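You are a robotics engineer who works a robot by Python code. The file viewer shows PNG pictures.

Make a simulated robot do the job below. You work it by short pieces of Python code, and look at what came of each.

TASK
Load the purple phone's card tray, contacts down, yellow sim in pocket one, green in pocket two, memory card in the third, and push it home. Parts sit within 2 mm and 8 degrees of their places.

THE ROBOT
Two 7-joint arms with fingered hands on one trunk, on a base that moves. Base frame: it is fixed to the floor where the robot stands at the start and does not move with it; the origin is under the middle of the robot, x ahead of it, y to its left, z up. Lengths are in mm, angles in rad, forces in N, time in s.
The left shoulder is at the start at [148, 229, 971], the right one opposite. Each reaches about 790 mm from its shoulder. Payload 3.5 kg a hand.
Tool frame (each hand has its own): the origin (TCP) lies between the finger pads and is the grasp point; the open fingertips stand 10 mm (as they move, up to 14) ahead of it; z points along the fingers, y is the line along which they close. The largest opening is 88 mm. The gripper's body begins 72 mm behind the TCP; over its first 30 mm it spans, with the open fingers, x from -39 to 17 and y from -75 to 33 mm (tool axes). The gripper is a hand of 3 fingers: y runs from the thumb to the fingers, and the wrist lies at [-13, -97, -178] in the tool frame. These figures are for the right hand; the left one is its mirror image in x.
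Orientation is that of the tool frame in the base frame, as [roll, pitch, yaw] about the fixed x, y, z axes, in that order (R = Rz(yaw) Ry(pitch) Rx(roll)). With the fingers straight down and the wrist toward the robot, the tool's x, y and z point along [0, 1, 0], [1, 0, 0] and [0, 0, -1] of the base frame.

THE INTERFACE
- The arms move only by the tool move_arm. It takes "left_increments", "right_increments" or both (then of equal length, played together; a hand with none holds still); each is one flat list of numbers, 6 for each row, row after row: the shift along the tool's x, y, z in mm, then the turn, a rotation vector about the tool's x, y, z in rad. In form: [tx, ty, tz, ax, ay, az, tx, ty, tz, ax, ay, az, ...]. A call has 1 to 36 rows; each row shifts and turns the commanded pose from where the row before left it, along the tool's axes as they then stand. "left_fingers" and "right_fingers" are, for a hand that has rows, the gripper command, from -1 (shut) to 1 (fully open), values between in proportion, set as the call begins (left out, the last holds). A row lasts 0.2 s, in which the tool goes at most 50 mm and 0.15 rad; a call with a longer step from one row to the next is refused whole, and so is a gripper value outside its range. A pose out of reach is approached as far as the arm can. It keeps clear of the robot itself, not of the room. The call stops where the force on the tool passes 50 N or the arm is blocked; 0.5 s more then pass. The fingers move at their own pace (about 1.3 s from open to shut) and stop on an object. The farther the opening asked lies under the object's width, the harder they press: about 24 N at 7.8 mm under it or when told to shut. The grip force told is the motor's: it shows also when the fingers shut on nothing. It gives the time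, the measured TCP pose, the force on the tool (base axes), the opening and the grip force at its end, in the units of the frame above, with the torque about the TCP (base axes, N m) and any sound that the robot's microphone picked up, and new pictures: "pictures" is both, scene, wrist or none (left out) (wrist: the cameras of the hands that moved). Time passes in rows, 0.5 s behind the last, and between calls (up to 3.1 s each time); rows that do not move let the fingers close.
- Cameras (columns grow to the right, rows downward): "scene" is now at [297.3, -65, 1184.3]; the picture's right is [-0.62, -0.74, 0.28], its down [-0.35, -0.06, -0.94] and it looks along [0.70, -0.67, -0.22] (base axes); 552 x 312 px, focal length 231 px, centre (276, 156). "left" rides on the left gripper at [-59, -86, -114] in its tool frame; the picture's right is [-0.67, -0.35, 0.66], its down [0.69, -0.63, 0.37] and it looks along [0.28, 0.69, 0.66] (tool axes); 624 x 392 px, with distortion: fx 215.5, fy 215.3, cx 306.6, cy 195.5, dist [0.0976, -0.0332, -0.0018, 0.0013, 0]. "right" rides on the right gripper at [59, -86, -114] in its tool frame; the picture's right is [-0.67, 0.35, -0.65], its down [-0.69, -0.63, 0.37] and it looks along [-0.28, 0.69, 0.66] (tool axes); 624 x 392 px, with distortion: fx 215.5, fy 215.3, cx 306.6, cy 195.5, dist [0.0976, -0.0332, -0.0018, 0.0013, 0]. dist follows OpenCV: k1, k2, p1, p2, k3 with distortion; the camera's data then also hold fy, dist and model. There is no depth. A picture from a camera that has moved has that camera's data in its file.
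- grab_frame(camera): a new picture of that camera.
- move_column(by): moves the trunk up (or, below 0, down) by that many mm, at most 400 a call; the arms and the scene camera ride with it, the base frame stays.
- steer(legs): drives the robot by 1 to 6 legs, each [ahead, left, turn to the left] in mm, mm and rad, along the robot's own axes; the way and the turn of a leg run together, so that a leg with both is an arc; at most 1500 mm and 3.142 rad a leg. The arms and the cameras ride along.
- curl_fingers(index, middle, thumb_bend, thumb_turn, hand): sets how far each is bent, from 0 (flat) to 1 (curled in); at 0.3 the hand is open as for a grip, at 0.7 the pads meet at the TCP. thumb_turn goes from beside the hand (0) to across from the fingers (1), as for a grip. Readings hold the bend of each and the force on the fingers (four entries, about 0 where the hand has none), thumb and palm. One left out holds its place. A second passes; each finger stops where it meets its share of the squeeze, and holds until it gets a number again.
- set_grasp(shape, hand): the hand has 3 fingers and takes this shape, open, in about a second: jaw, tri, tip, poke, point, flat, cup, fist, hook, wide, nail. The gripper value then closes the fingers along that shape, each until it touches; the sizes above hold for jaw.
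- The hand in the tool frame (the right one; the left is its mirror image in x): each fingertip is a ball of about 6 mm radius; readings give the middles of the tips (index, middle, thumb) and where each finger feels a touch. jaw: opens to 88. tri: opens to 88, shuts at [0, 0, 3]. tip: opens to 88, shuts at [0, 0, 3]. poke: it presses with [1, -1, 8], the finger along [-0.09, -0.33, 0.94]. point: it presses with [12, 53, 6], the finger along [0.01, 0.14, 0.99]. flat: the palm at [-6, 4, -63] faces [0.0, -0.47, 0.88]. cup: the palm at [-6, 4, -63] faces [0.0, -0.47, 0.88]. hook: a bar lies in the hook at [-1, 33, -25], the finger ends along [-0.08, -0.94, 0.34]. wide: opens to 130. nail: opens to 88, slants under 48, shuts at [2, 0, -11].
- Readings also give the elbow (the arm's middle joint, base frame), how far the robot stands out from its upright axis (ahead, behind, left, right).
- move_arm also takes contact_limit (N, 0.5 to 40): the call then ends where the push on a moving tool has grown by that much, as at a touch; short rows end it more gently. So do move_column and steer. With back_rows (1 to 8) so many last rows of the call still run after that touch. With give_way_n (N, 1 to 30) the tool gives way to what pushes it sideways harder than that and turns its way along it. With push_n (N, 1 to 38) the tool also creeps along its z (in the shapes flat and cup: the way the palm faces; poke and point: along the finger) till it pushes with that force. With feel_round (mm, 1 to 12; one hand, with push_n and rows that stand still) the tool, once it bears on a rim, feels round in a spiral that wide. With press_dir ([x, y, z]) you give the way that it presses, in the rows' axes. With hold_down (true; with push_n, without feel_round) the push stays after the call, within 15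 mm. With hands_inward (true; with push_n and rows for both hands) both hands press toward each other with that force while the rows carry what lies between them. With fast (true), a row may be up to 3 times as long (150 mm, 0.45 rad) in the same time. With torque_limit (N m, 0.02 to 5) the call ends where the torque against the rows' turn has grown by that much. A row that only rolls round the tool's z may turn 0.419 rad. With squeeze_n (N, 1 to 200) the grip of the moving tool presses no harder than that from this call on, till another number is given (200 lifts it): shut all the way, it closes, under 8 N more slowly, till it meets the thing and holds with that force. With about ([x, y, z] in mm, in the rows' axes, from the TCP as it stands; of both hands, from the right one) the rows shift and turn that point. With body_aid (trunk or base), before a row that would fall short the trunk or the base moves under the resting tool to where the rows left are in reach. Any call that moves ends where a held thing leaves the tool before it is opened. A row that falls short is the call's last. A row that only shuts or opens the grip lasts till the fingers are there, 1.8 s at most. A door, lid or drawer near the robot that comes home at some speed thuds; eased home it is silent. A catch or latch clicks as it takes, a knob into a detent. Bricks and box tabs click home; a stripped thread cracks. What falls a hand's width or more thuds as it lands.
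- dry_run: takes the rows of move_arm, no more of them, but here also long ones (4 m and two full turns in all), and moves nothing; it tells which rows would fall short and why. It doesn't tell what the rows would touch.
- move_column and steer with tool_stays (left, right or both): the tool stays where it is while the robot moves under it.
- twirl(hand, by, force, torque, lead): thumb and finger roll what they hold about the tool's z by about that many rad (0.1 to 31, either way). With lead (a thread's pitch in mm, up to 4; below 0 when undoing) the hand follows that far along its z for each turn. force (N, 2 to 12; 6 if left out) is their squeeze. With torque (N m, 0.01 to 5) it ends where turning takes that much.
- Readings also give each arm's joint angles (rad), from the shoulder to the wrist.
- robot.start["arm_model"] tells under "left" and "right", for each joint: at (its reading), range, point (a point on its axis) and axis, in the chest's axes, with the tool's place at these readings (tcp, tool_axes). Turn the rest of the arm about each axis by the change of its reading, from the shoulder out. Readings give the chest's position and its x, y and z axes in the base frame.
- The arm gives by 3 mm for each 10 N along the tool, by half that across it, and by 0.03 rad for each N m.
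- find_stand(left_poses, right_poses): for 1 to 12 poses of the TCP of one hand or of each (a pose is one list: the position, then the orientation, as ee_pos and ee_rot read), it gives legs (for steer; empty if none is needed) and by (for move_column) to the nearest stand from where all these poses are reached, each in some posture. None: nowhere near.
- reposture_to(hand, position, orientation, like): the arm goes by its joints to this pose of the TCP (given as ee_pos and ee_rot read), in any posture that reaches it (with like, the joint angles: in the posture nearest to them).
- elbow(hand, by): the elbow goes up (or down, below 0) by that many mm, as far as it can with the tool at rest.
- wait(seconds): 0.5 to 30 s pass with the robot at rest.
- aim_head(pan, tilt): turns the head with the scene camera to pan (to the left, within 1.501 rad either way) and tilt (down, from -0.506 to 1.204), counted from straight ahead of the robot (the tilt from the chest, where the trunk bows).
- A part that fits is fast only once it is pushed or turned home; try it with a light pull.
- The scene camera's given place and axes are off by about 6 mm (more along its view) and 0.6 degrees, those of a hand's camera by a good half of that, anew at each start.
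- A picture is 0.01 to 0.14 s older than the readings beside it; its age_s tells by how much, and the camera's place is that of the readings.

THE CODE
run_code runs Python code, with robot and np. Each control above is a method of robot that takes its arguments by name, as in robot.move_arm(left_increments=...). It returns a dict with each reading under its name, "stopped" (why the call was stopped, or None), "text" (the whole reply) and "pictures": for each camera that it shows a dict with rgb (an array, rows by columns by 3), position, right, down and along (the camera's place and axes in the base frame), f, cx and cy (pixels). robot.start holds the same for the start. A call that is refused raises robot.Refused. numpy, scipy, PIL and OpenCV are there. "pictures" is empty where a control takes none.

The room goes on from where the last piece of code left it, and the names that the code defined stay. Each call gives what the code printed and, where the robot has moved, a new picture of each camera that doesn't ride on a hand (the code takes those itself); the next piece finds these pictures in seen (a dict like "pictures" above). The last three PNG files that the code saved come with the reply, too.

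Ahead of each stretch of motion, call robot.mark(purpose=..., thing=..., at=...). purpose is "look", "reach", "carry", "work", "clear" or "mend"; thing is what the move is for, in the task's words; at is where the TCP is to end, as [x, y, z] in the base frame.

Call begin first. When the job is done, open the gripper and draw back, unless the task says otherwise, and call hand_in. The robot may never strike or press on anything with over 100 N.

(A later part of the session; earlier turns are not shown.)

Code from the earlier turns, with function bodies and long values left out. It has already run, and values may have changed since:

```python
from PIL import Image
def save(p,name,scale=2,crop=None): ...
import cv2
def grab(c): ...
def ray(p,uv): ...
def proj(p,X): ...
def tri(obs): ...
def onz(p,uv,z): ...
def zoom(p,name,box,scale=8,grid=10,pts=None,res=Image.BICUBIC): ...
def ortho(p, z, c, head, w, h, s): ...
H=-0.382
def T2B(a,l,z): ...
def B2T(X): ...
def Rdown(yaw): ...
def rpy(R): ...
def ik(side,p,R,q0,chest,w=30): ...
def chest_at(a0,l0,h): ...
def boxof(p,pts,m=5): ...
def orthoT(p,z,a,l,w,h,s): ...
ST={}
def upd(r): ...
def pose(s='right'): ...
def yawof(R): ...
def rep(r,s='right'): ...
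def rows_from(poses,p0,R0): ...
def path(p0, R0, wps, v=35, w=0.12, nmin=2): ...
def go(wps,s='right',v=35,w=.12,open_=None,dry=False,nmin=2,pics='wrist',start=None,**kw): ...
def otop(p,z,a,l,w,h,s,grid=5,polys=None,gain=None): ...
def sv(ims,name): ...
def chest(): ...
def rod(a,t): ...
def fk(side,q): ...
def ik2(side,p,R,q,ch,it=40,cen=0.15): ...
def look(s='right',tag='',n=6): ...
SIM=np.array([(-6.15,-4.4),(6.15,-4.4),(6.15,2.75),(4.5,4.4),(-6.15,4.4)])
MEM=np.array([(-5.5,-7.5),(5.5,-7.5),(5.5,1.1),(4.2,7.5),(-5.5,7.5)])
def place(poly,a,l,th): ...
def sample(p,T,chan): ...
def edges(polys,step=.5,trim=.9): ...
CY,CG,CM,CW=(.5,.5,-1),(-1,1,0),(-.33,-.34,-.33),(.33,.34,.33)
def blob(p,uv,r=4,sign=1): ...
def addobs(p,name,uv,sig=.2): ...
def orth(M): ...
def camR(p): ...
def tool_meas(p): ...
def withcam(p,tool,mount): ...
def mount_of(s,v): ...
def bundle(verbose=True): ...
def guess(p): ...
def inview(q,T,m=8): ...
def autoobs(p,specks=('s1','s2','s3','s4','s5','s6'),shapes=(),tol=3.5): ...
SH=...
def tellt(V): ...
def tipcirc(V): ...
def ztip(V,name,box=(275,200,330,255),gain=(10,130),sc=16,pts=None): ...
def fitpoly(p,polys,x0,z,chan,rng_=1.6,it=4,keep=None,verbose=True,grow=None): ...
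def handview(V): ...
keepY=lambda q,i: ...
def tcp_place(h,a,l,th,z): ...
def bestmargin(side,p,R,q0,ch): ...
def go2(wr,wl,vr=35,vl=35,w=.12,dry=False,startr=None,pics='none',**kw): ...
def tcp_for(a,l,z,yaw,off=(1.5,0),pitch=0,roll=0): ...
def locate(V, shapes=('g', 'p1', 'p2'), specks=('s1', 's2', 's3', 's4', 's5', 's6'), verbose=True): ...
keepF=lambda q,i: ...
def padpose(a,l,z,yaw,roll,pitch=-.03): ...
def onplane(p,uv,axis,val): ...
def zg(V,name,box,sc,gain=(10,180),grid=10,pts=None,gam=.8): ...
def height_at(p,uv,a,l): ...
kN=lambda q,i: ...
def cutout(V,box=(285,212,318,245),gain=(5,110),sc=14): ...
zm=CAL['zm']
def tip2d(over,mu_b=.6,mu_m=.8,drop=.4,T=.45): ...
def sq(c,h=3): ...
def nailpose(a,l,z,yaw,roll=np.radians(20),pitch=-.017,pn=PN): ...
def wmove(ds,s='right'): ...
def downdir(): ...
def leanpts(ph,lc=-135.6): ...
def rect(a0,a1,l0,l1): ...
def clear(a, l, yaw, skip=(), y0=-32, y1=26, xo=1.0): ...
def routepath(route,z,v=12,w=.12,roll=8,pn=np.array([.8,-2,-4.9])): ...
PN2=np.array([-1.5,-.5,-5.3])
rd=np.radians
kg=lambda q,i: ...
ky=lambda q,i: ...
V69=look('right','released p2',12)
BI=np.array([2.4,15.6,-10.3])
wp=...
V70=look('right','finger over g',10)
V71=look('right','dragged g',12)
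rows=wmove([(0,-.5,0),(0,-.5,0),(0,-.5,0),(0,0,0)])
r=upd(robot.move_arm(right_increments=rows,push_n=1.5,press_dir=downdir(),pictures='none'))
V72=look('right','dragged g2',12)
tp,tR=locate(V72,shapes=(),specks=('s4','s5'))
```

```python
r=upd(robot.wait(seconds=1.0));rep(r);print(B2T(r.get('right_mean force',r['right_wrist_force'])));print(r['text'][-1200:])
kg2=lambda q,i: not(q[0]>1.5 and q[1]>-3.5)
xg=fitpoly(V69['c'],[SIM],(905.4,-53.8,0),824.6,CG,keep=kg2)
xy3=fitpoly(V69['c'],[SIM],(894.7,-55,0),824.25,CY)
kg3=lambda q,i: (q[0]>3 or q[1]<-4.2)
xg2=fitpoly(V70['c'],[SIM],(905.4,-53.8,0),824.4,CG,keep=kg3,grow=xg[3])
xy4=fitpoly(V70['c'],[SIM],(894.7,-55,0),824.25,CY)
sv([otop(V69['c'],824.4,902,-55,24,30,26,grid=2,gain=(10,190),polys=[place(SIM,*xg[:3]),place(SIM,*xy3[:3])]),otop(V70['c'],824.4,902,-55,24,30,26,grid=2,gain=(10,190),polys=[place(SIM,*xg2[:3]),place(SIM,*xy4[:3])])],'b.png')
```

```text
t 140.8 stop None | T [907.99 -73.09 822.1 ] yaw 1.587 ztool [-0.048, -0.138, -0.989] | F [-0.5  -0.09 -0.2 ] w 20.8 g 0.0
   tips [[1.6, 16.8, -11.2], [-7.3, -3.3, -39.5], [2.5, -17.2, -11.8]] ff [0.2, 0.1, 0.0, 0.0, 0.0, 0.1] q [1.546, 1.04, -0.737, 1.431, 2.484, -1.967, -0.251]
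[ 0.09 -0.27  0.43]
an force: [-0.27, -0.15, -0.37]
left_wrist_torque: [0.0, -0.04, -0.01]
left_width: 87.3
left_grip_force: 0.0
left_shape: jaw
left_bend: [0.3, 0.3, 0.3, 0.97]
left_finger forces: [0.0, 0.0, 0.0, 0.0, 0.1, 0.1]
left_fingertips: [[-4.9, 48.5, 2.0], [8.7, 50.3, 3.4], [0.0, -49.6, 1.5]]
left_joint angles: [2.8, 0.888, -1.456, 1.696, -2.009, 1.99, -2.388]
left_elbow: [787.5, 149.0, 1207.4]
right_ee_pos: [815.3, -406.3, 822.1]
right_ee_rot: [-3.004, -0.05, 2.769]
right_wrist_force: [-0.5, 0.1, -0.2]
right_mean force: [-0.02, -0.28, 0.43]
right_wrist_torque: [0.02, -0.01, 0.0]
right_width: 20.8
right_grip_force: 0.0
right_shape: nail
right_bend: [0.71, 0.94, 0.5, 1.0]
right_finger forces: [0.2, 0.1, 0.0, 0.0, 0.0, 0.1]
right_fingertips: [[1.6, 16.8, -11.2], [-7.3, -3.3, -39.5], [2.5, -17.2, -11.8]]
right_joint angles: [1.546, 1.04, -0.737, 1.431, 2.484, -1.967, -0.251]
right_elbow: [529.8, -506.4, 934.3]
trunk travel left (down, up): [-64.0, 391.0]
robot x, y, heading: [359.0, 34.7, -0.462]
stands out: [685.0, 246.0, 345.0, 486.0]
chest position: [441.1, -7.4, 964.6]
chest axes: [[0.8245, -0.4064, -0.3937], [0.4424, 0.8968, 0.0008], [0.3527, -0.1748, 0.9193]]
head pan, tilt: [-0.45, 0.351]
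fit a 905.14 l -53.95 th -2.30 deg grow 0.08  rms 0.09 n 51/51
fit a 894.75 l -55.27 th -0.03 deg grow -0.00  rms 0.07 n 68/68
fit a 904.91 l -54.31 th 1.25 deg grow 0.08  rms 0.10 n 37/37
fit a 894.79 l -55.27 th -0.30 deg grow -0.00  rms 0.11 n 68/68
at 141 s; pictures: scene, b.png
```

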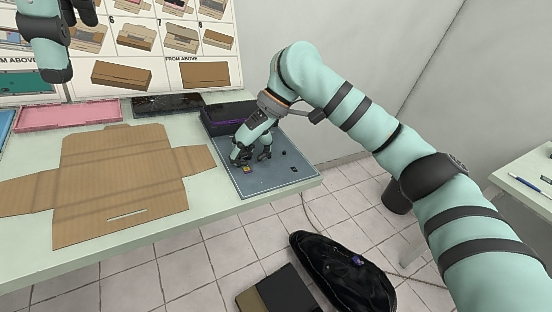

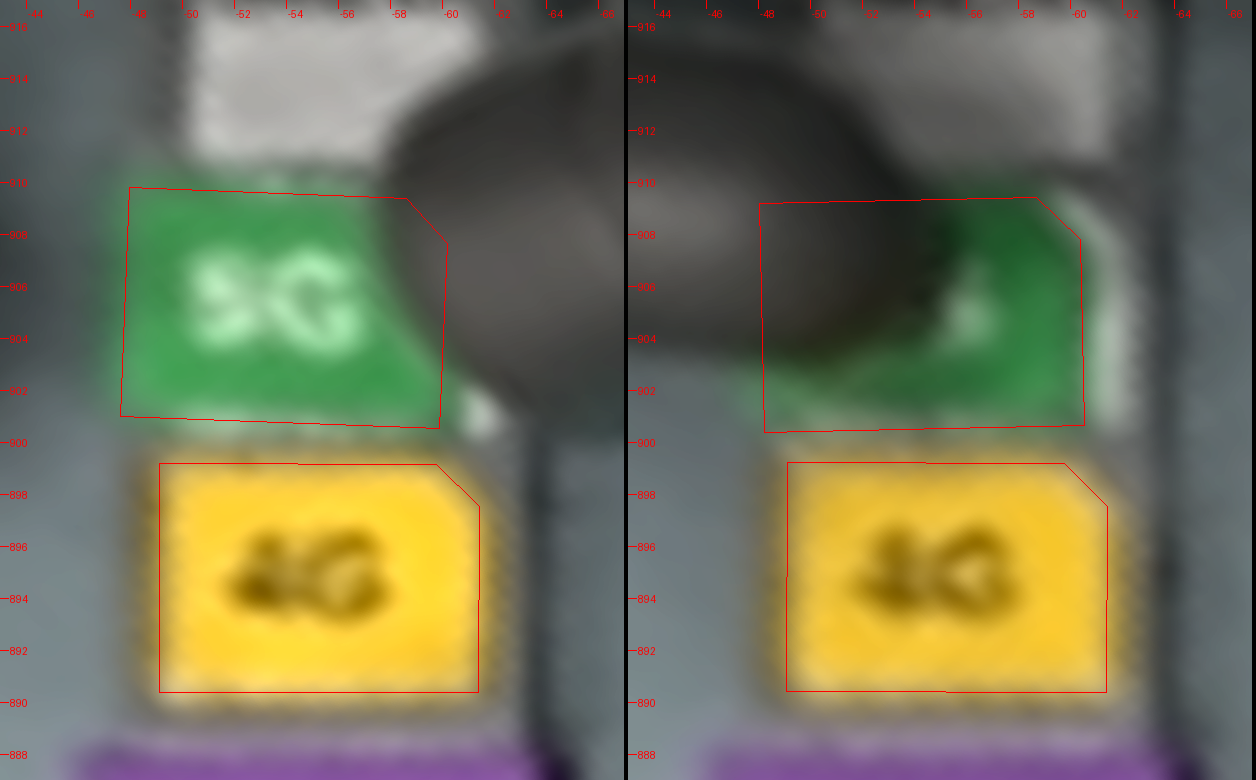

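```python
R90=Rdown(H+rd(90))
wp=[(T2B(908.5,-80,830),tR),(T2B(914,-105,839),R90)]
r=go(wp,start=(tp,tR),v=10,w=.08,pics='none')
r=upd(robot.set_grasp(shape='point',hand='right'));rep(r);print(r['right_bend'])
V73=look('right','point',10)
tp,tR=locate(V73,shapes=(),specks=('s4','s5','s2'))
print([B2T(tp+tR@np.array(t)) for t in ST['right_fingertips']])
Image.fromarray(cv2.resize(V73['rgb'][100:300,220:420],None,fx=4.5,fy=4.5,interpolation=cv2.INTER_CUBIC)).save('a.png')
sv([otop(V73['c'],824.2,904,-55,30,46,20,grid=2,gain=(10,190))],'b.png')
```

```text
t 142.3 stop None | T [ 912.78 -105.11  838.  ] yaw 1.575 ztool [0.002, -0.004, -1.0] | F [ 1.47 -0.16 -0.2 ] w 21.1 g 0.0
   tips [[2.3, 15.7, -9.6], [-7.3, -3.3, -39.5], [2.5, -17.2, -11.8]] ff [0.0, 0.0, 0.1, 0.1, 0.1, 0.0] q [1.478, 1.105, -0.63, 1.377, 2.564, -1.948, -0.387]
   >> right joints allow a turn about the tool's z of: [3.316, -0.349]
t 143.9 stop None | T [ 914.   -104.41  837.4 ] yaw 1.568 ztool [-0.001, 0.003, -1.0] | F [0.17 0.39 0.4 ] w 0.0 g 0.0
   tips [[10.8, 54.1, -1.2], [-7.7, -6.3, -45.6], [17.1, 27.4, -23.0]] ff [0.0, 0.0, 0.0, 0.1, 0.0, 0.0] q [1.477, 1.105, -0.628, 1.374, 2.562, -1.943, -0.387]
[0.28, 0.98, 1.0, 0.58]
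[('s4', [-1.9, 0.3]), ('s5', [-1.6, -0.0]), ('s2', [-1.5, 0.5])]
tool [ 915.32 -103.8   837.79] yaw 89.9 ztool [-0.0, 0.001, -1.0] corr [0.73 0.83 0.37] rms 0.65
[array([904.63, -49.69, 839.08]), array([ 923.02, -110.19,  883.38]), array([898.28, -76.41, 860.84])]
at 144 s; pictures: scene, a.png, b.png
```

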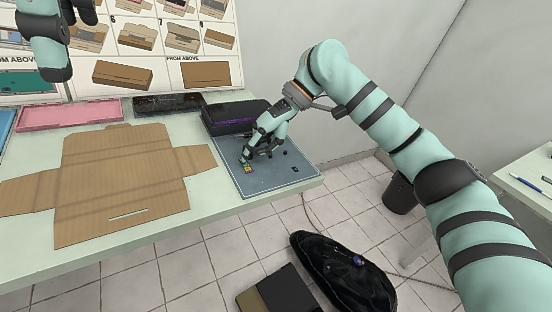

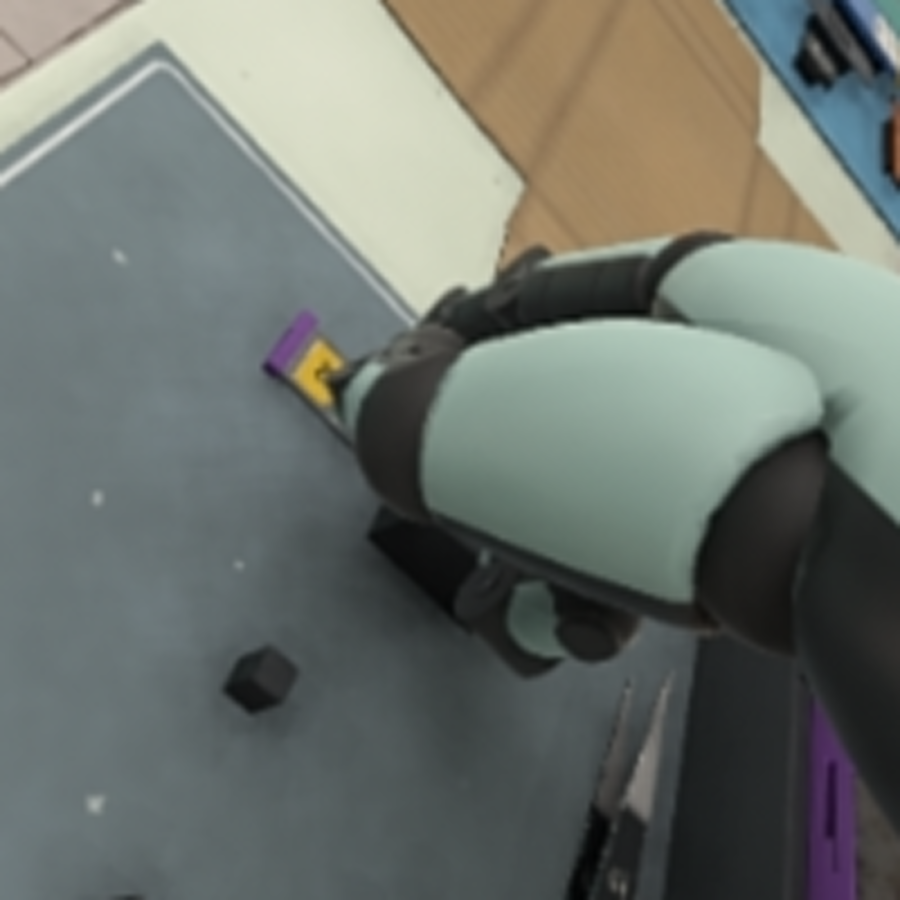

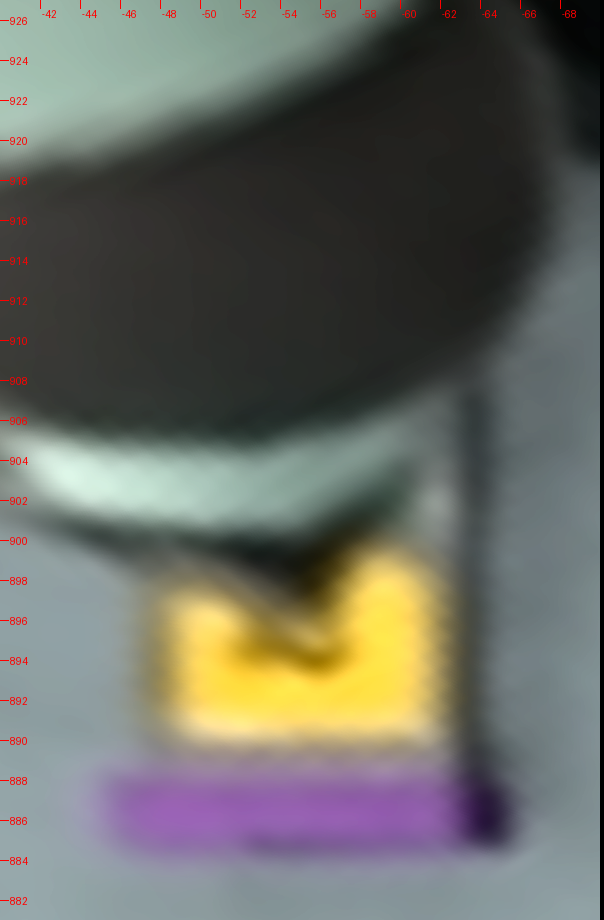

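```python
BP=np.array([11.4,53.2,-.6]);print(B2T(tp+tR@BP))
rows=wmove([(.6,-2,-2.2),(.5,-1.2,-2.8),(0,0,-1.6),(0,0,-.6),(0,0,0),(0,0,0)])
r=upd(robot.move_arm(right_increments=rows,push_n=2.5,press_dir=downdir(),hold_down=True,pictures='none'));rep(r)
V74=look('right','pad on g',6)
tp,tR=locate(V74,shapes=(),specks=('s4','s5','s2'));print(B2T(tp+tR@BP))
if ST['right_finger forces'][0]>1.2:
    rows=wmove([(0,-.6,0)]*5+[(0,0,0)]*2)
    r=upd(robot.move_arm(right_increments=rows,push_n=2.5,press_dir=downdir(),hold_down=True,pictures='none'));rep(r);print(B2T(r['right_mean force']))
V75=look('right','pad drag',10)
tp,tR=locate(V75,shapes=(),specks=('s4','s5','s2'));print(B2T(tp+tR@BP))
sv([otop(V['c'],824.2,900,-55,30,40,20,grid=2,gain=(10,190)) for V in (V74,V75)],'b.png')
```

```text
[904.02 -50.58 838.47]
t 145.3 stop None | T [ 914.23 -109.81  829.  ] yaw 1.567 ztool [-0.002, 0.004, -1.0] | F [ 1.32 -0.87  4.3 ] w 0.0 g 0.1
   tips [[10.5, 52.4, 0.2], [-8.4, -6.1, -48.7], [14.6, 26.4, -22.0]] ff [4.0, 0.0, 0.1, 0.0, 0.0, 0.0] q [1.454, 1.1, -0.623, 1.367, 2.552, -1.934, -0.412]
   >> right_touch: [[13.1, 56.7, 3.5], -, -]
   >> right joints allow a turn about the tool's z of: [2.793, -0.349]
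[('s4', [-1.0, 0.5]), ('s5', [-0.8, 0.1]), ('s2', [-4.3, -1.5])]
tool [ 914.88 -110.05  829.94] yaw 89.9 ztool [-0.002, 0.004, -1.0] corr [ 0.5  -0.1   0.93] rms 3.41
[903.59 -56.83 830.78]
t 147.1 stop None | T [ 914.75 -111.11  828.7 ] yaw 1.568 ztool [-0.002, 0.002, -1.0] | F [-0.05 -0.67  4.4 ] w 80.6 g 0.0
   tips [[11.9, 52.8, 0.0], [-8.4, -6.1, -48.7], [14.6, 26.4, -22.0]] ff [4.8, 0.0, 0.0, 0.0, 0.0, 0.0] q [1.454, 1.103, -0.621, 1.36, 2.555, -1.941, -0.417]
   >> right_touch: [[12.8, 56.9, 4.1], -, -]
   >> right joints allow a turn about the tool's z of: [2.793, -0.349]
[0.1  0.23 2.01]
[('s4', [0.2, -0.5]), ('s5', [0.3, -0.3]), ('s2', [-3.0, -1.5])]
tool [ 915.14 -112.17  829.1 ] yaw 89.9 ztool [-0.002, 0.002, -1.0] corr [ 0.29 -0.73  0.41] rms 2.88
[903.85 -58.95 829.84]
at 147 s; pictures: scene, b.png
```

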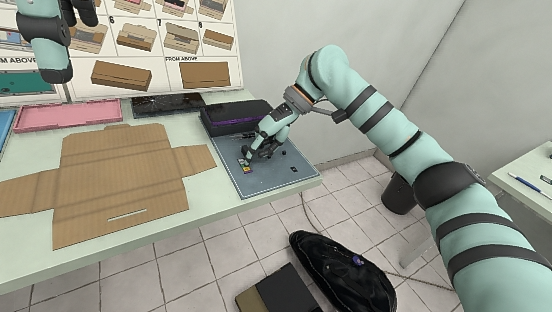

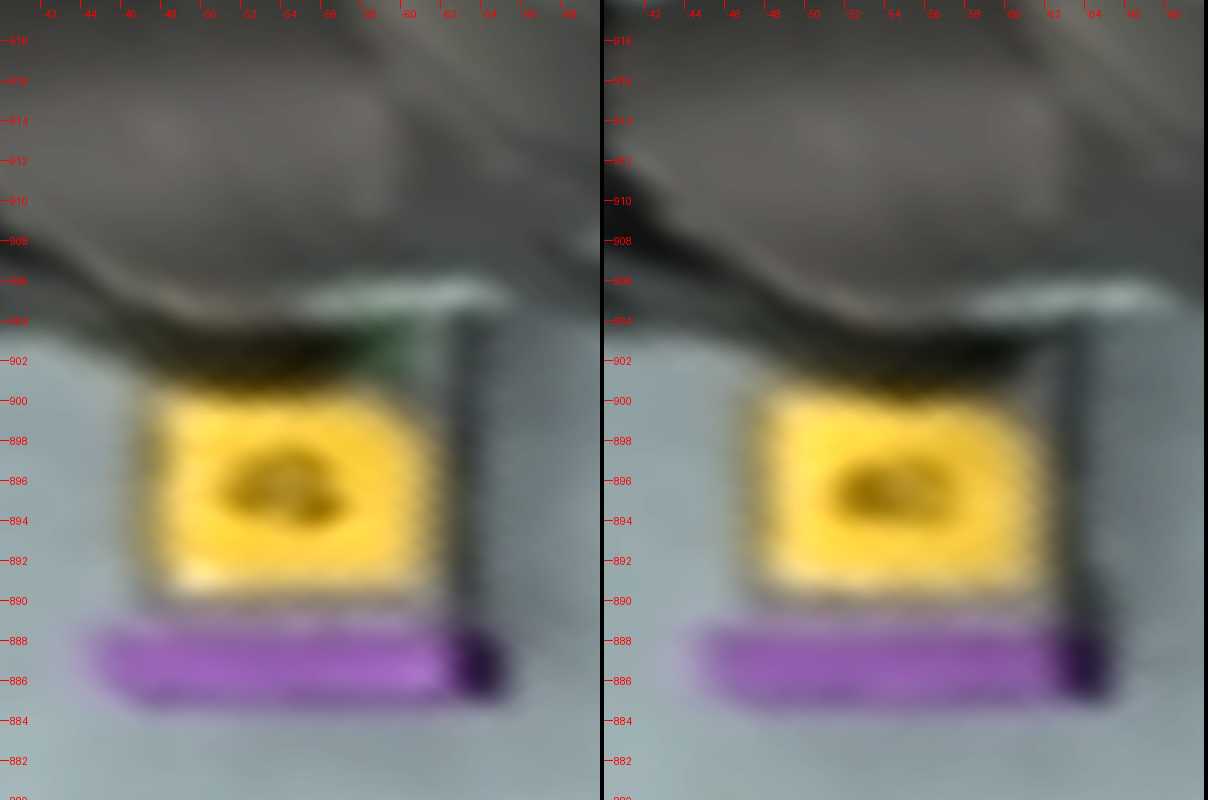

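```python
tp,tR=locate(V75,shapes=(),specks=('s4','s5'));BP=np.array([11.4,53.,-.3]);q=B2T(tp+tR@BP);print(q)
wp=[nailpose(q[0]+.3,q[1]+.5,zm+11,rd(90),0,rd(-3),BP),nailpose(905.1,-53.5,zm+12,rd(90),0,rd(-14),BP)]
go(wp,start=(tp,tR),v=6,w=.09,dry=True)
r=go(wp,start=(tp,tR),v=6,w=.09,pics='none')
r=upd(robot.curl_fingers(thumb_turn=.9,hand='right'));rep(r);print(r['right_bend'])
V76=look('right','pad over g',12)
tp,tR=locate(V76,shapes=(),specks=('s4','s5'))
print([B2T(tp+tR@np.array(t)) for t in ST['right_fingertips']])
Image.fromarray(cv2.resize(V76['rgb'][100:300,220:420],None,fx=4.5,fy=4.5,interpolation=cv2.INTER_CUBIC)).save('a.png')
sv([otop(V76['c'],824.2,904,-55,30,46,20,grid=2,gain=(10,190))],'b.png')
```

```text
[('s4', [0.2, -0.5]), ('s5', [0.3, -0.3])]
tool [ 914.94 -111.73  828.55] yaw 89.9 ztool [-0.002, 0.002, -1.0] corr [ 0.09 -0.28 -0.15] rms 0.23
[903.65 -58.71 828.99]
4 every row is in reach
right fingertips at the last pose, as now bent (base frame): [[820.0, -387.0, 833.0], [813.0, -458.0, 867.0], [805.0, -415.0, 848.0]]
t 148.4 stop None | T [ 916.25 -104.37  820.9 ] yaw 1.569 ztool [0.0, 0.238, -0.971] | F [0.32 0.02 0.4 ] w 80.6 g 0.0
   tips [[11.3, 51.6, -0.1], [-8.4, -6.1, -48.7], [14.6, 26.4, -22.0]] ff [0.0, 0.0, 0.1, 0.2, 0.0, 0.0] q [1.333, 1.073, -0.51, 1.307, 2.649, -1.862, -0.555]
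   >> right joints allow a turn about the tool's z of: [3.491, -0.349]
t 149.2 stop None | T [ 916.34 -104.33  820.8 ] yaw 1.569 ztool [0.0, 0.236, -0.972] | F [-0.26  0.11  0.6 ] w 19.3 g 0.1
   tips [[11.3, 51.6, -0.1], [-8.4, -6.1, -48.7], [14.4, 25.8, -21.6]] ff [0.1, 0.0, 0.1, 0.1, 0.0, 0.0] q [1.333, 1.072, -0.51, 1.307, 2.649, -1.862, -0.553]
[0.29, 1.0, 0.99, 0.88]
[('s4', [0.0, -0.5]), ('s5', [0.2, -0.6])]
tool [ 916.5  -104.52  820.06] yaw 89.9 ztool [0.001, 0.235, -0.972] corr [ 0.19 -0.09 -0.26] rms 0.28
[array([905.32, -54.36, 832.3 ]), array([ 924.82, -121.93,  865.97]), array([902.13, -84.49, 847.12])]
at 149 s; pictures: scene, a.png, b.png
```

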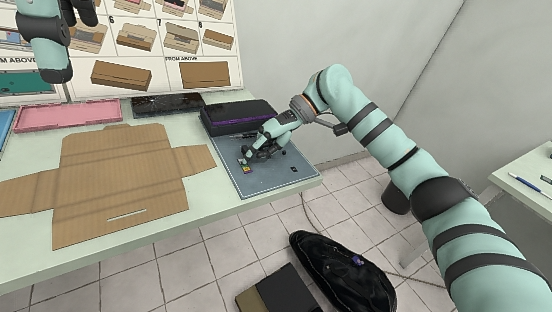

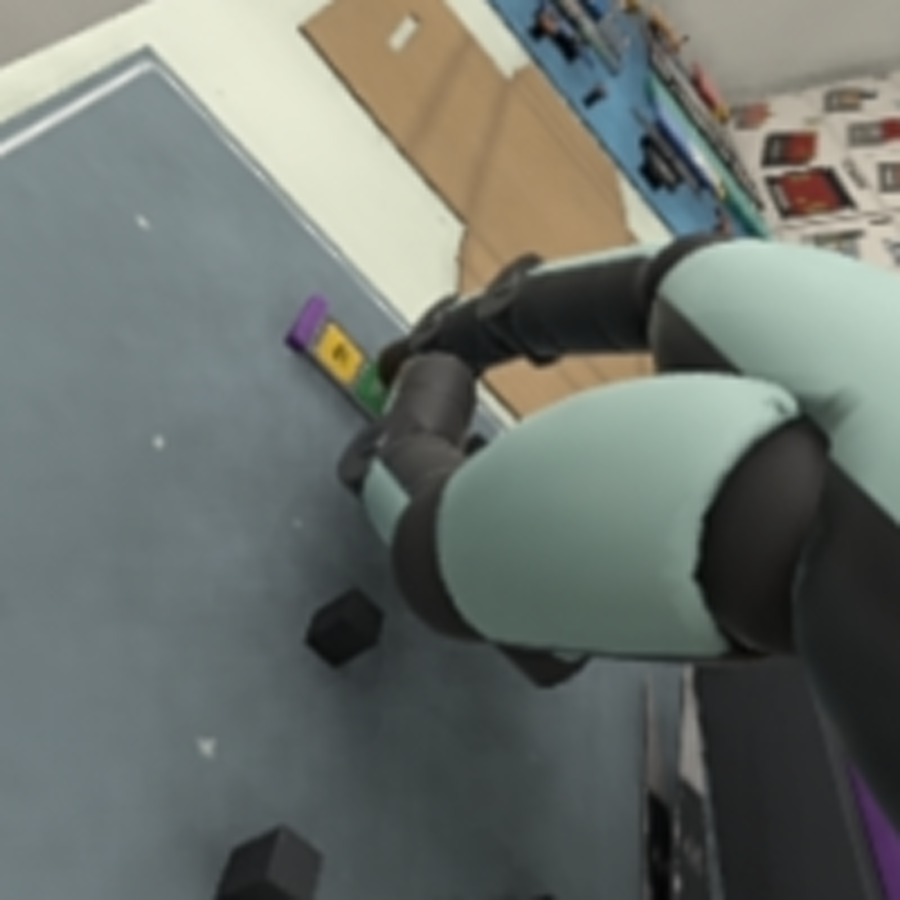

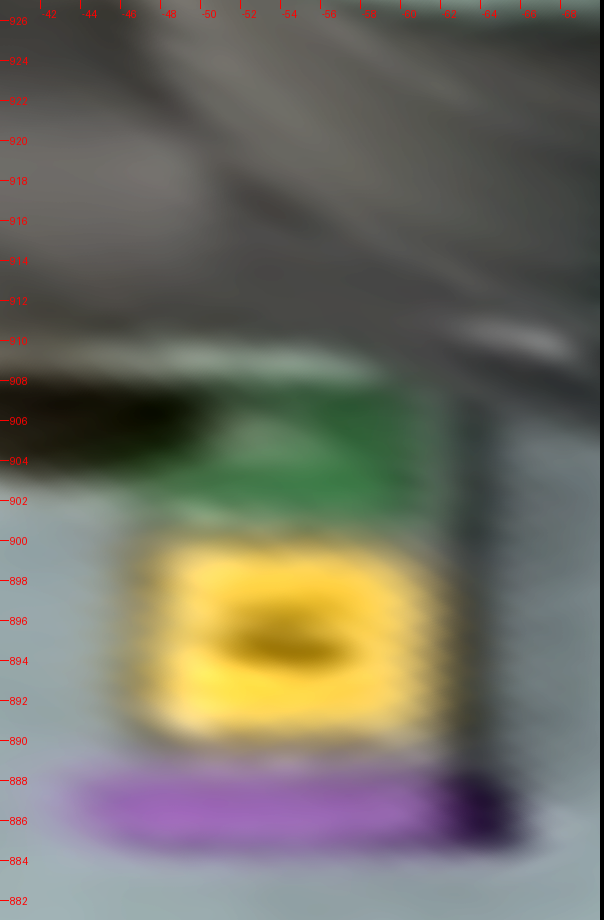

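```python
rows=wmove([(0,0,-1.2),(0,0,-.8),(0,0,0),(0,0,0),(0,0,0)])
r=upd(robot.move_arm(right_increments=rows,push_n=1.8,press_dir=downdir(),hold_down=True,pictures='none'));rep(r);print(B2T(r['right_mean force']))
V77=look('right','pad on g',10)
tp,tR=locate(V77,shapes=(),specks=('s4','s5'));print(B2T(tp+tR@BP))
ff=ST['right_finger forces']
if ff[0]>.8 and max(ff[1:])<.6:
    rows=wmove([(0,-.6,0)]*5+[(0,0,0)]*2)
    r=upd(robot.move_arm(right_increments=rows,push_n=1.8,press_dir=downdir(),hold_down=True,pictures='none'));rep(r);print(B2T(r['right_mean force']))
V78=look('right','pad drag',12)
tp,tR=locate(V78,shapes=(),specks=('s4','s5'));print(B2T(tp+tR@BP))
sv([otop(V['c'],824.2,900,-55,30,40,20,grid=2,gain=(10,190)) for V in (V77,V78)],'b.png')
```

```text
t 150.7 stop None | T [ 915.6 -105.7  816.8] yaw 1.568 ztool [-0.0, 0.239, -0.971] | F [-0.11 -0.26  2.  ] w 19.5 g 1.2
   tips [[11.9, 52.6, -0.6], [-8.4, -6.1, -48.7], [14.4, 25.8, -21.6]] ff [1.7, 0.0, 0.0, 0.0, 0.0, 0.0] q [1.325, 1.07, -0.508, 1.307, 2.646, -1.859, -0.562]
   >> right_touch: [[12.3, 52.2, 3.6], -, -]
   >> right joints allow a turn about the tool's z of: [3.491, -0.349]
[-0.01 -0.46  1.45]
[('s4', [-0.1, 0.2]), ('s5', [-0.0, -0.2])]
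tool [ 916.2  -105.4   816.97] yaw 89.9 ztool [0.001, 0.237, -0.971] corr [ 0.01  0.13 -0.05] rms 0.22
[904.93 -53.95 829.84]
t 152.4 stop None | T [ 916.57 -108.66  816.1 ] yaw 1.566 ztool [0.001, 0.236, -0.972] | F [-0.31 -0.56  0.9 ] w 20.4 g 0.8
   tips [[12.4, 53.9, -1.4], [-8.4, -6.1, -48.7], [14.4, 25.8, -21.6]] ff [1.0, 0.0, 0.1, 0.0, 0.0, 0.0] q [1.325, 1.072, -0.506, 1.299, 2.651, -1.866, -0.565]
   >> right_touch: [[11.9, 53.1, 4.6], -, -]
   >> right joints allow a turn about the tool's z of: [3.491, -0.349]
[-0.13  0.13  1.08]
[('s4', [-0.4, 1.3]), ('s5', [-0.4, 1.0])]
tool [ 916.49 -108.18  816.37] yaw 89.8 ztool [0.001, 0.236, -0.972] corr [-0.31  0.47  0.53] rms 0.47
[905.3  -56.7  829.16]
at 152 s; pictures: scene, b.png
```

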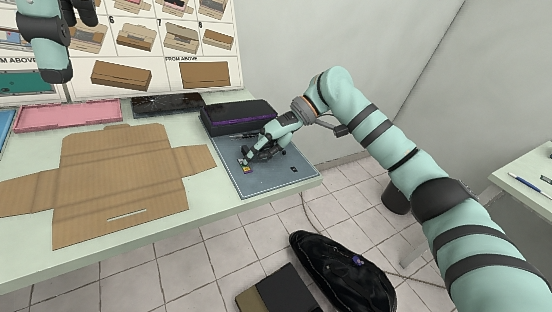

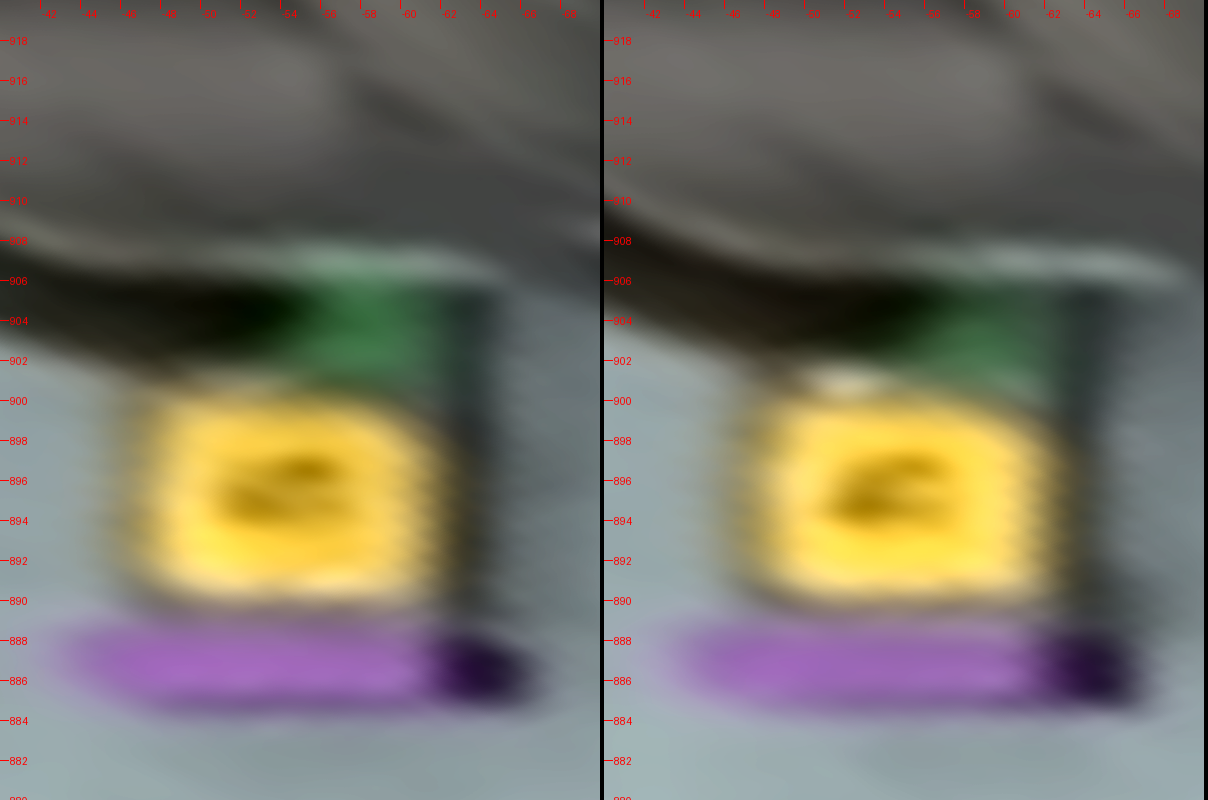

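```python
rows=wmove([(0,-.65,0)]*4+[(0,0,0)]*2)
r=upd(robot.move_arm(right_increments=rows,push_n=1.8,press_dir=downdir(),hold_down=True,pictures='none'));rep(r);print(B2T(r['right_mean force']))
V79=look('right','pad drag2',12)
tp,tR=locate(V79,shapes=(),specks=('s4','s5'));print(B2T(tp+tR@BP))
sv([otop(V['c'],824.2,900,-55,30,40,20,grid=2,gain=(10,190)) for V in (V78,V79)],'b.png')
```

```text
t 153.8 stop None | T [ 915.52 -111.13  815.2 ] yaw 1.568 ztool [0.001, 0.238, -0.971] | F [-0.37 -0.69  0.9 ] w 21.4 g 1.0
   tips [[12.8, 54.7, -0.7], [-8.4, -6.1, -48.7], [14.4, 25.8, -21.6]] ff [1.7, 0.1, 0.0, 0.0, 0.0, 0.0] q [1.321, 1.073, -0.506, 1.295, 2.653, -1.868, -0.571]
   >> right_touch: [[11.8, 54.5, 2.8], -, -]
   >> right joints allow a turn about the tool's z of: [3.491, -0.349]
[0.16 0.38 1.56]
[('s4', [-0.8, 0.3]), ('s5', [-0.7, 0.2])]
tool [ 916.07 -110.72  815.53] yaw 89.8 ztool [0.001, 0.237, -0.971] corr [0.21 0.21 0.4 ] rms 0.30
[904.84 -59.26 828.39]
at 154 s; pictures: scene, b.png
```

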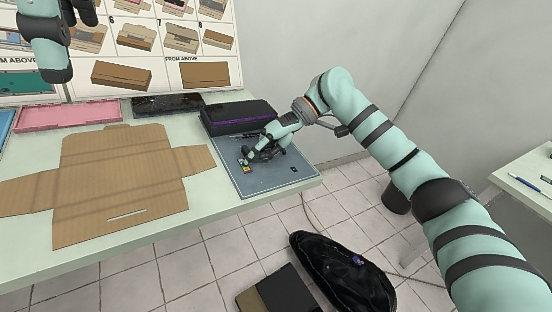

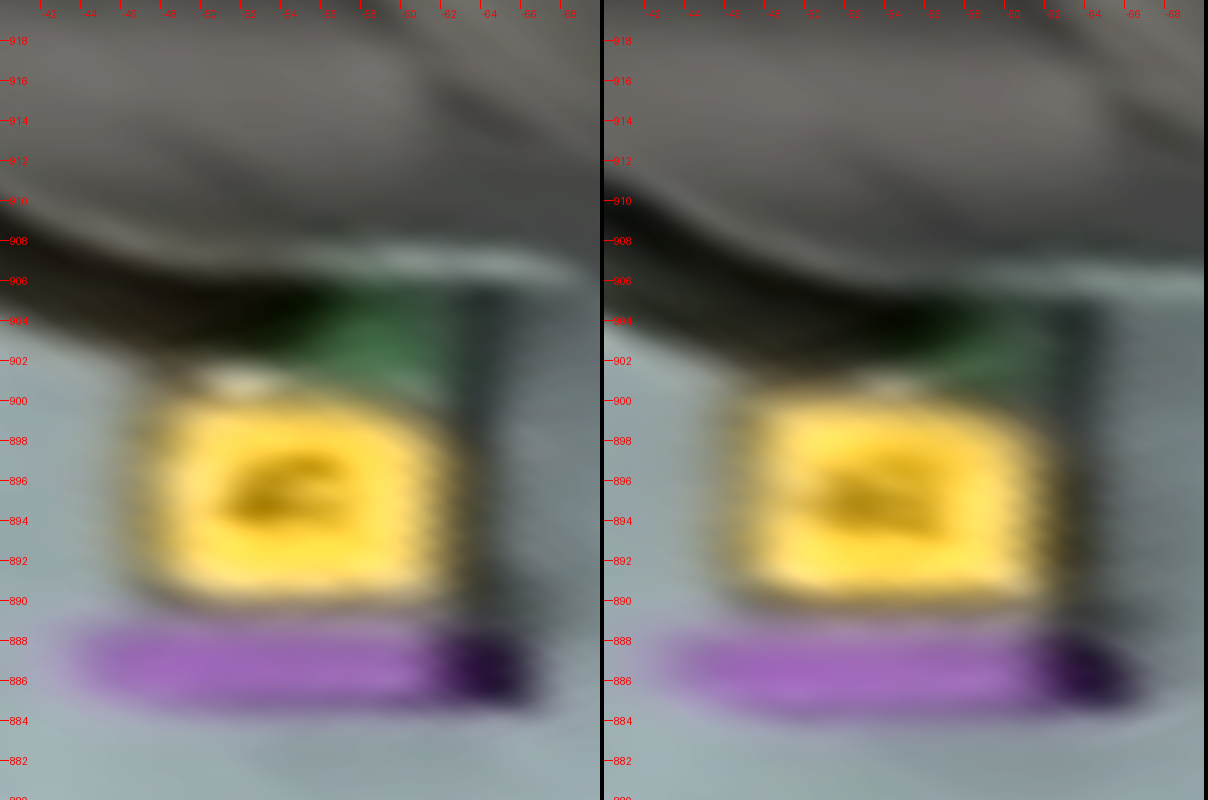

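```python
q=B2T(tp+tR@BP)
wp=[nailpose(q[0],q[1]+.5,q[2]+7,rd(90),0,rd(-12),BP),(T2B(896,-62,849),nailpose(0,0,0,rd(90),rd(8),0,PN2)[1])]
robot.mark(purpose='reach',thing='card tray',at=[float(x) for x in nailpose(895,-55.3,zm,rd(90),rd(8),0,PN2)[0]])
go(wp,start=(tp,tR),v=14,w=.1,dry=True)
r=go(wp,start=(tp,tR),v=14,w=.1,pics='none')
r=upd(robot.set_grasp(shape='nail',hand='right'));rep(r)
V80=look('right','above tray',14)
tp,tR=locate(V80,shapes=(),specks=('s4','s5'))
Image.fromarray(cv2.resize(V80['rgb'][120:320,220:420],None,fx=4.5,fy=4.5,interpolation=cv2.INTER_CUBIC)).save('a.png')
sv([otop(V80['c'],824.2,906,-55,30,50,20,grid=2,gain=(10,190))],'b.png')
```

```text
7 every row is in reach
right fingertips at the last pose, as now bent (base frame): [[818.0, -336.0, 851.0], [820.0, -402.0, 896.0], [808.0, -363.0, 872.0]]
t 155.6 stop None | T [895.8  -62.04 848.5 ] yaw 1.572 ztool [-0.143, -0.001, -0.99] | F [0.11 0.26 0.8 ] w 20.7 g 0.1
   tips [[11.5, 54.1, -0.7], [-8.4, -6.1, -48.7], [14.4, 25.8, -21.6]] ff [0.0, 0.1, 0.1, 0.0, 0.0, 0.1] q [1.562, 1.052, -0.724, 1.388, 2.656, -1.983, -0.208]
   >> right joints allow a turn about the tool's z of: [3.316, -0.175]
t 156.5 stop None | T [895.87 -62.23 848.4 ] yaw 1.572 ztool [-0.143, 0.0, -0.99] | F [-0.3  -0.87  0.6 ] w 77.4 g 0.0
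   tips [[0.6, 48.7, 2.8], [-7.7, -4.2, -40.0], [0.4, -45.6, 2.1]] ff [0.0, 0.0, 0.1, 0.0, 0.1, 0.0] q [1.562, 1.052, -0.723, 1.388, 2.656, -1.983, -0.209]
[('s4', [-0.0, -0.3]), ('s5', [0.1, -0.7])]
tool [895.76 -62.89 847.57] yaw 90.1 ztool [-0.143, -0.001, -0.99] corr [ 0.19 -0.12 -0.29] rms 0.34
at 158 s; pictures: scene, a.png, b.png
```

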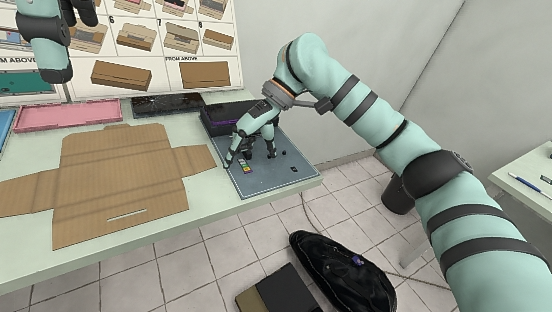

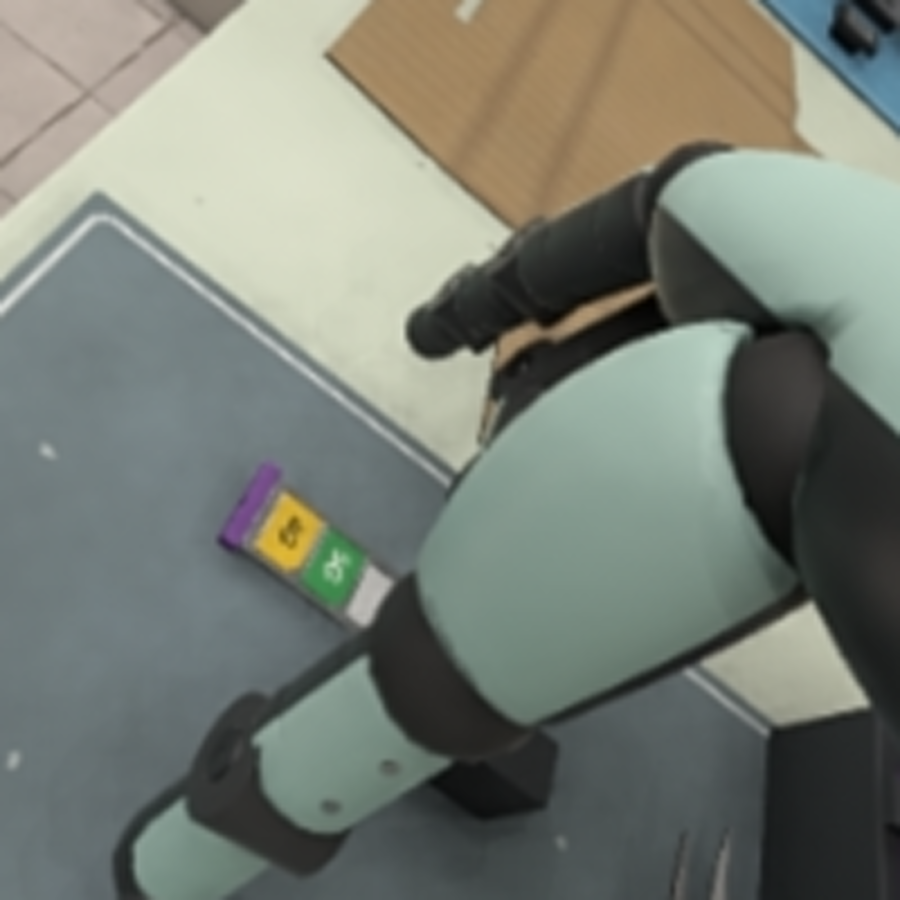

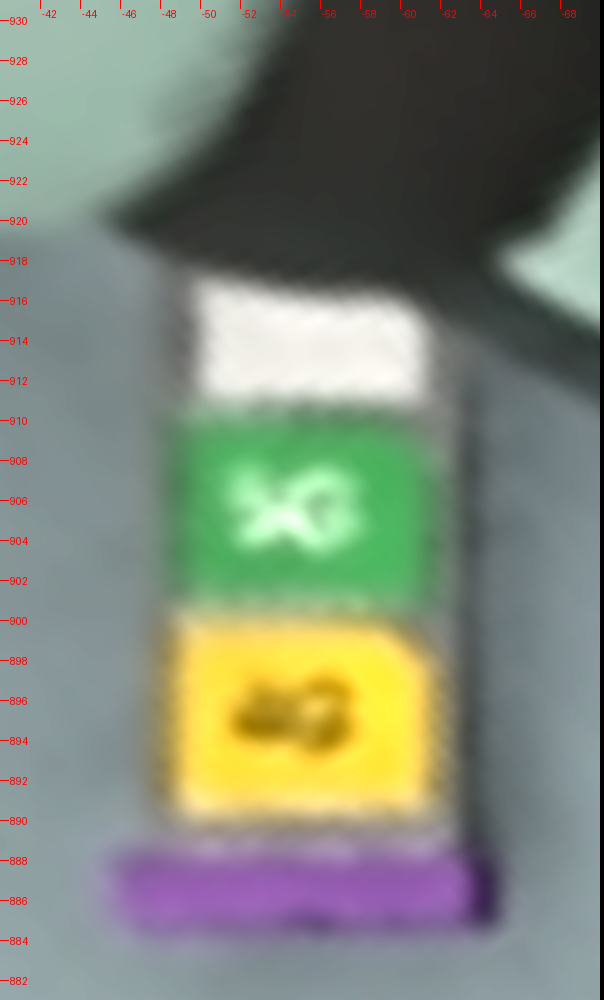

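```python
xg=fitpoly(V80['c'],[SIM],(905.4,-55.1,0),824.15,CG)
xy5=fitpoly(V80['c'],[SIM],(894.9,-55.1,0),824.25,CY)
xm=fitpoly(V80['c'],[SH['p3'][0]],(919,-55.3,0),823.3,CW,keep=lambda q,i:(q[1]<-4.5),grow=.2)
print(SH['p3'][0].tolist(),MEM.tolist())
sv([otop(V80['c'],824.2,902,-55,24,36,26,grid=2,gain=(10,200),polys=[place(SIM,*xg[:3]),place(SIM,*xy5[:3])])],'b.png')
```

```text
fit a 905.34 l -55.21 th -1.07 deg grow 0.10  rms 0.09 n 68/68
fit a 895.09 l -55.07 th 0.63 deg grow 0.02  rms 0.12 n 68/68
fit a 919.10 l -55.24 th -1.88 deg grow 0.20  rms 0.06 n 28/28
[[-5.5, -7.5], [5.5, -7.5], [5.5, 1.1], [4.2, 7.5], [-5.5, 7.5]] [[-5.5, -7.5], [5.5, -7.5], [5.5, 1.1], [4.2, 7.5], [-5.5, 7.5]]
at 158 s; pictures: b.png
```

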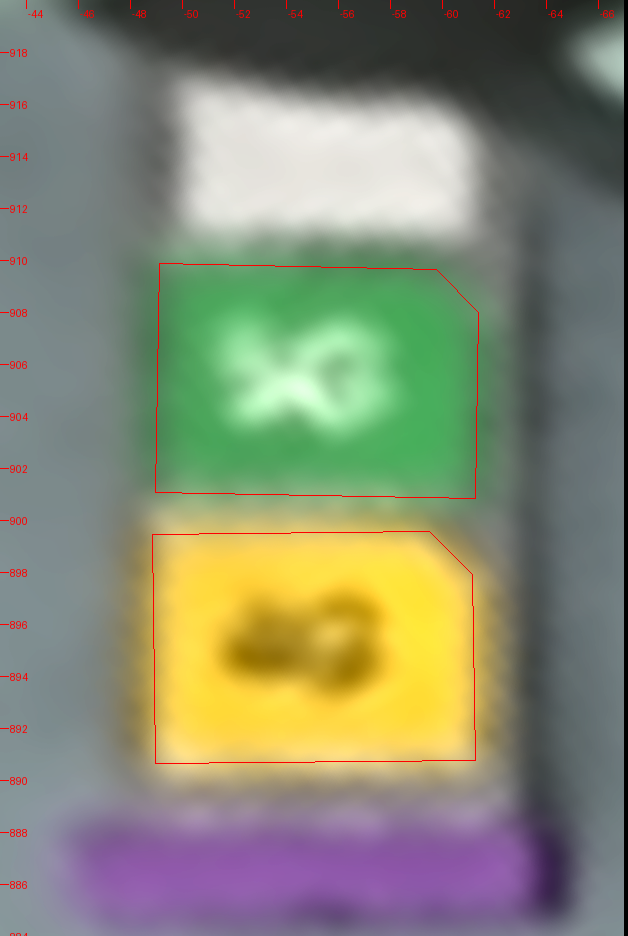

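```python
PN3=np.array([2.5,-.5,-5.3])
wp=[nailpose(895.3,-56,840,rd(89.5),rd(8),0,PN3),nailpose(895.3,-55.3,826.5,rd(89.5),rd(8),0,PN3)]
pp=path(tp,tR,wp,5,.1);rows=[0]*6+rows_from(pp,tp,tR);print(len(rows)//6)
r=upd(robot.move_arm(right_increments=rows,right_fingers=19.5/44-1,pictures='none'));rep(r)
V81=look('right','hover tray',14)
tp,tR=locate(V81,shapes=(),specks=('s4','s5'));print(B2T(tp+tR@PN3))
xg=fitpoly(V81['c'],[SIM],(905.4,-55.1,0),824.15,CG,keep=lambda q,i:q[0]<2 or q[1]>4)
Image.fromarray(cv2.resize(V81['rgb'][130:300,220:400],None,fx=5,fy=5,interpolation=cv2.INTER_CUBIC)).save('a.png')
sv([otop(V81['c'],824.2,904,-55,44,50,18,grid=2,gain=(10,190))],'b.png')
```

```text
8
t 163.8 stop None | T [897.1  -54.83 822.6 ] yaw 1.567 ztool [-0.136, 0.003, -0.991] | F [-0.56  0.31  0.2 ] w 20.9 g 0.1
   tips [[1.9, 16.6, -10.8], [-8.1, -3.4, -39.1], [2.5, -15.7, -10.9]] ff [0.1, 0.0, 0.1, 0.0, 0.0, 0.1] q [1.506, 1.025, -0.71, 1.408, 2.58, -1.922, -0.246]
   >> right joints allow a turn about the tool's z of: [3.316, -0.349]
[('s4', [-0.1, 0.3]), ('s5', [0.0, -0.6])]
tool [897.21 -54.77 821.57] yaw 89.8 ztool [-0.135, 0.002, -0.991] corr [ 0.11  0.18 -0.54] rms 0.54
[895.44 -55.27 827.16]
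fit a 905.35 l -55.25 th -0.60 deg grow 0.20  rms 0.07 n 48/48
at 164 s; pictures: scene, a.png, b.png
```

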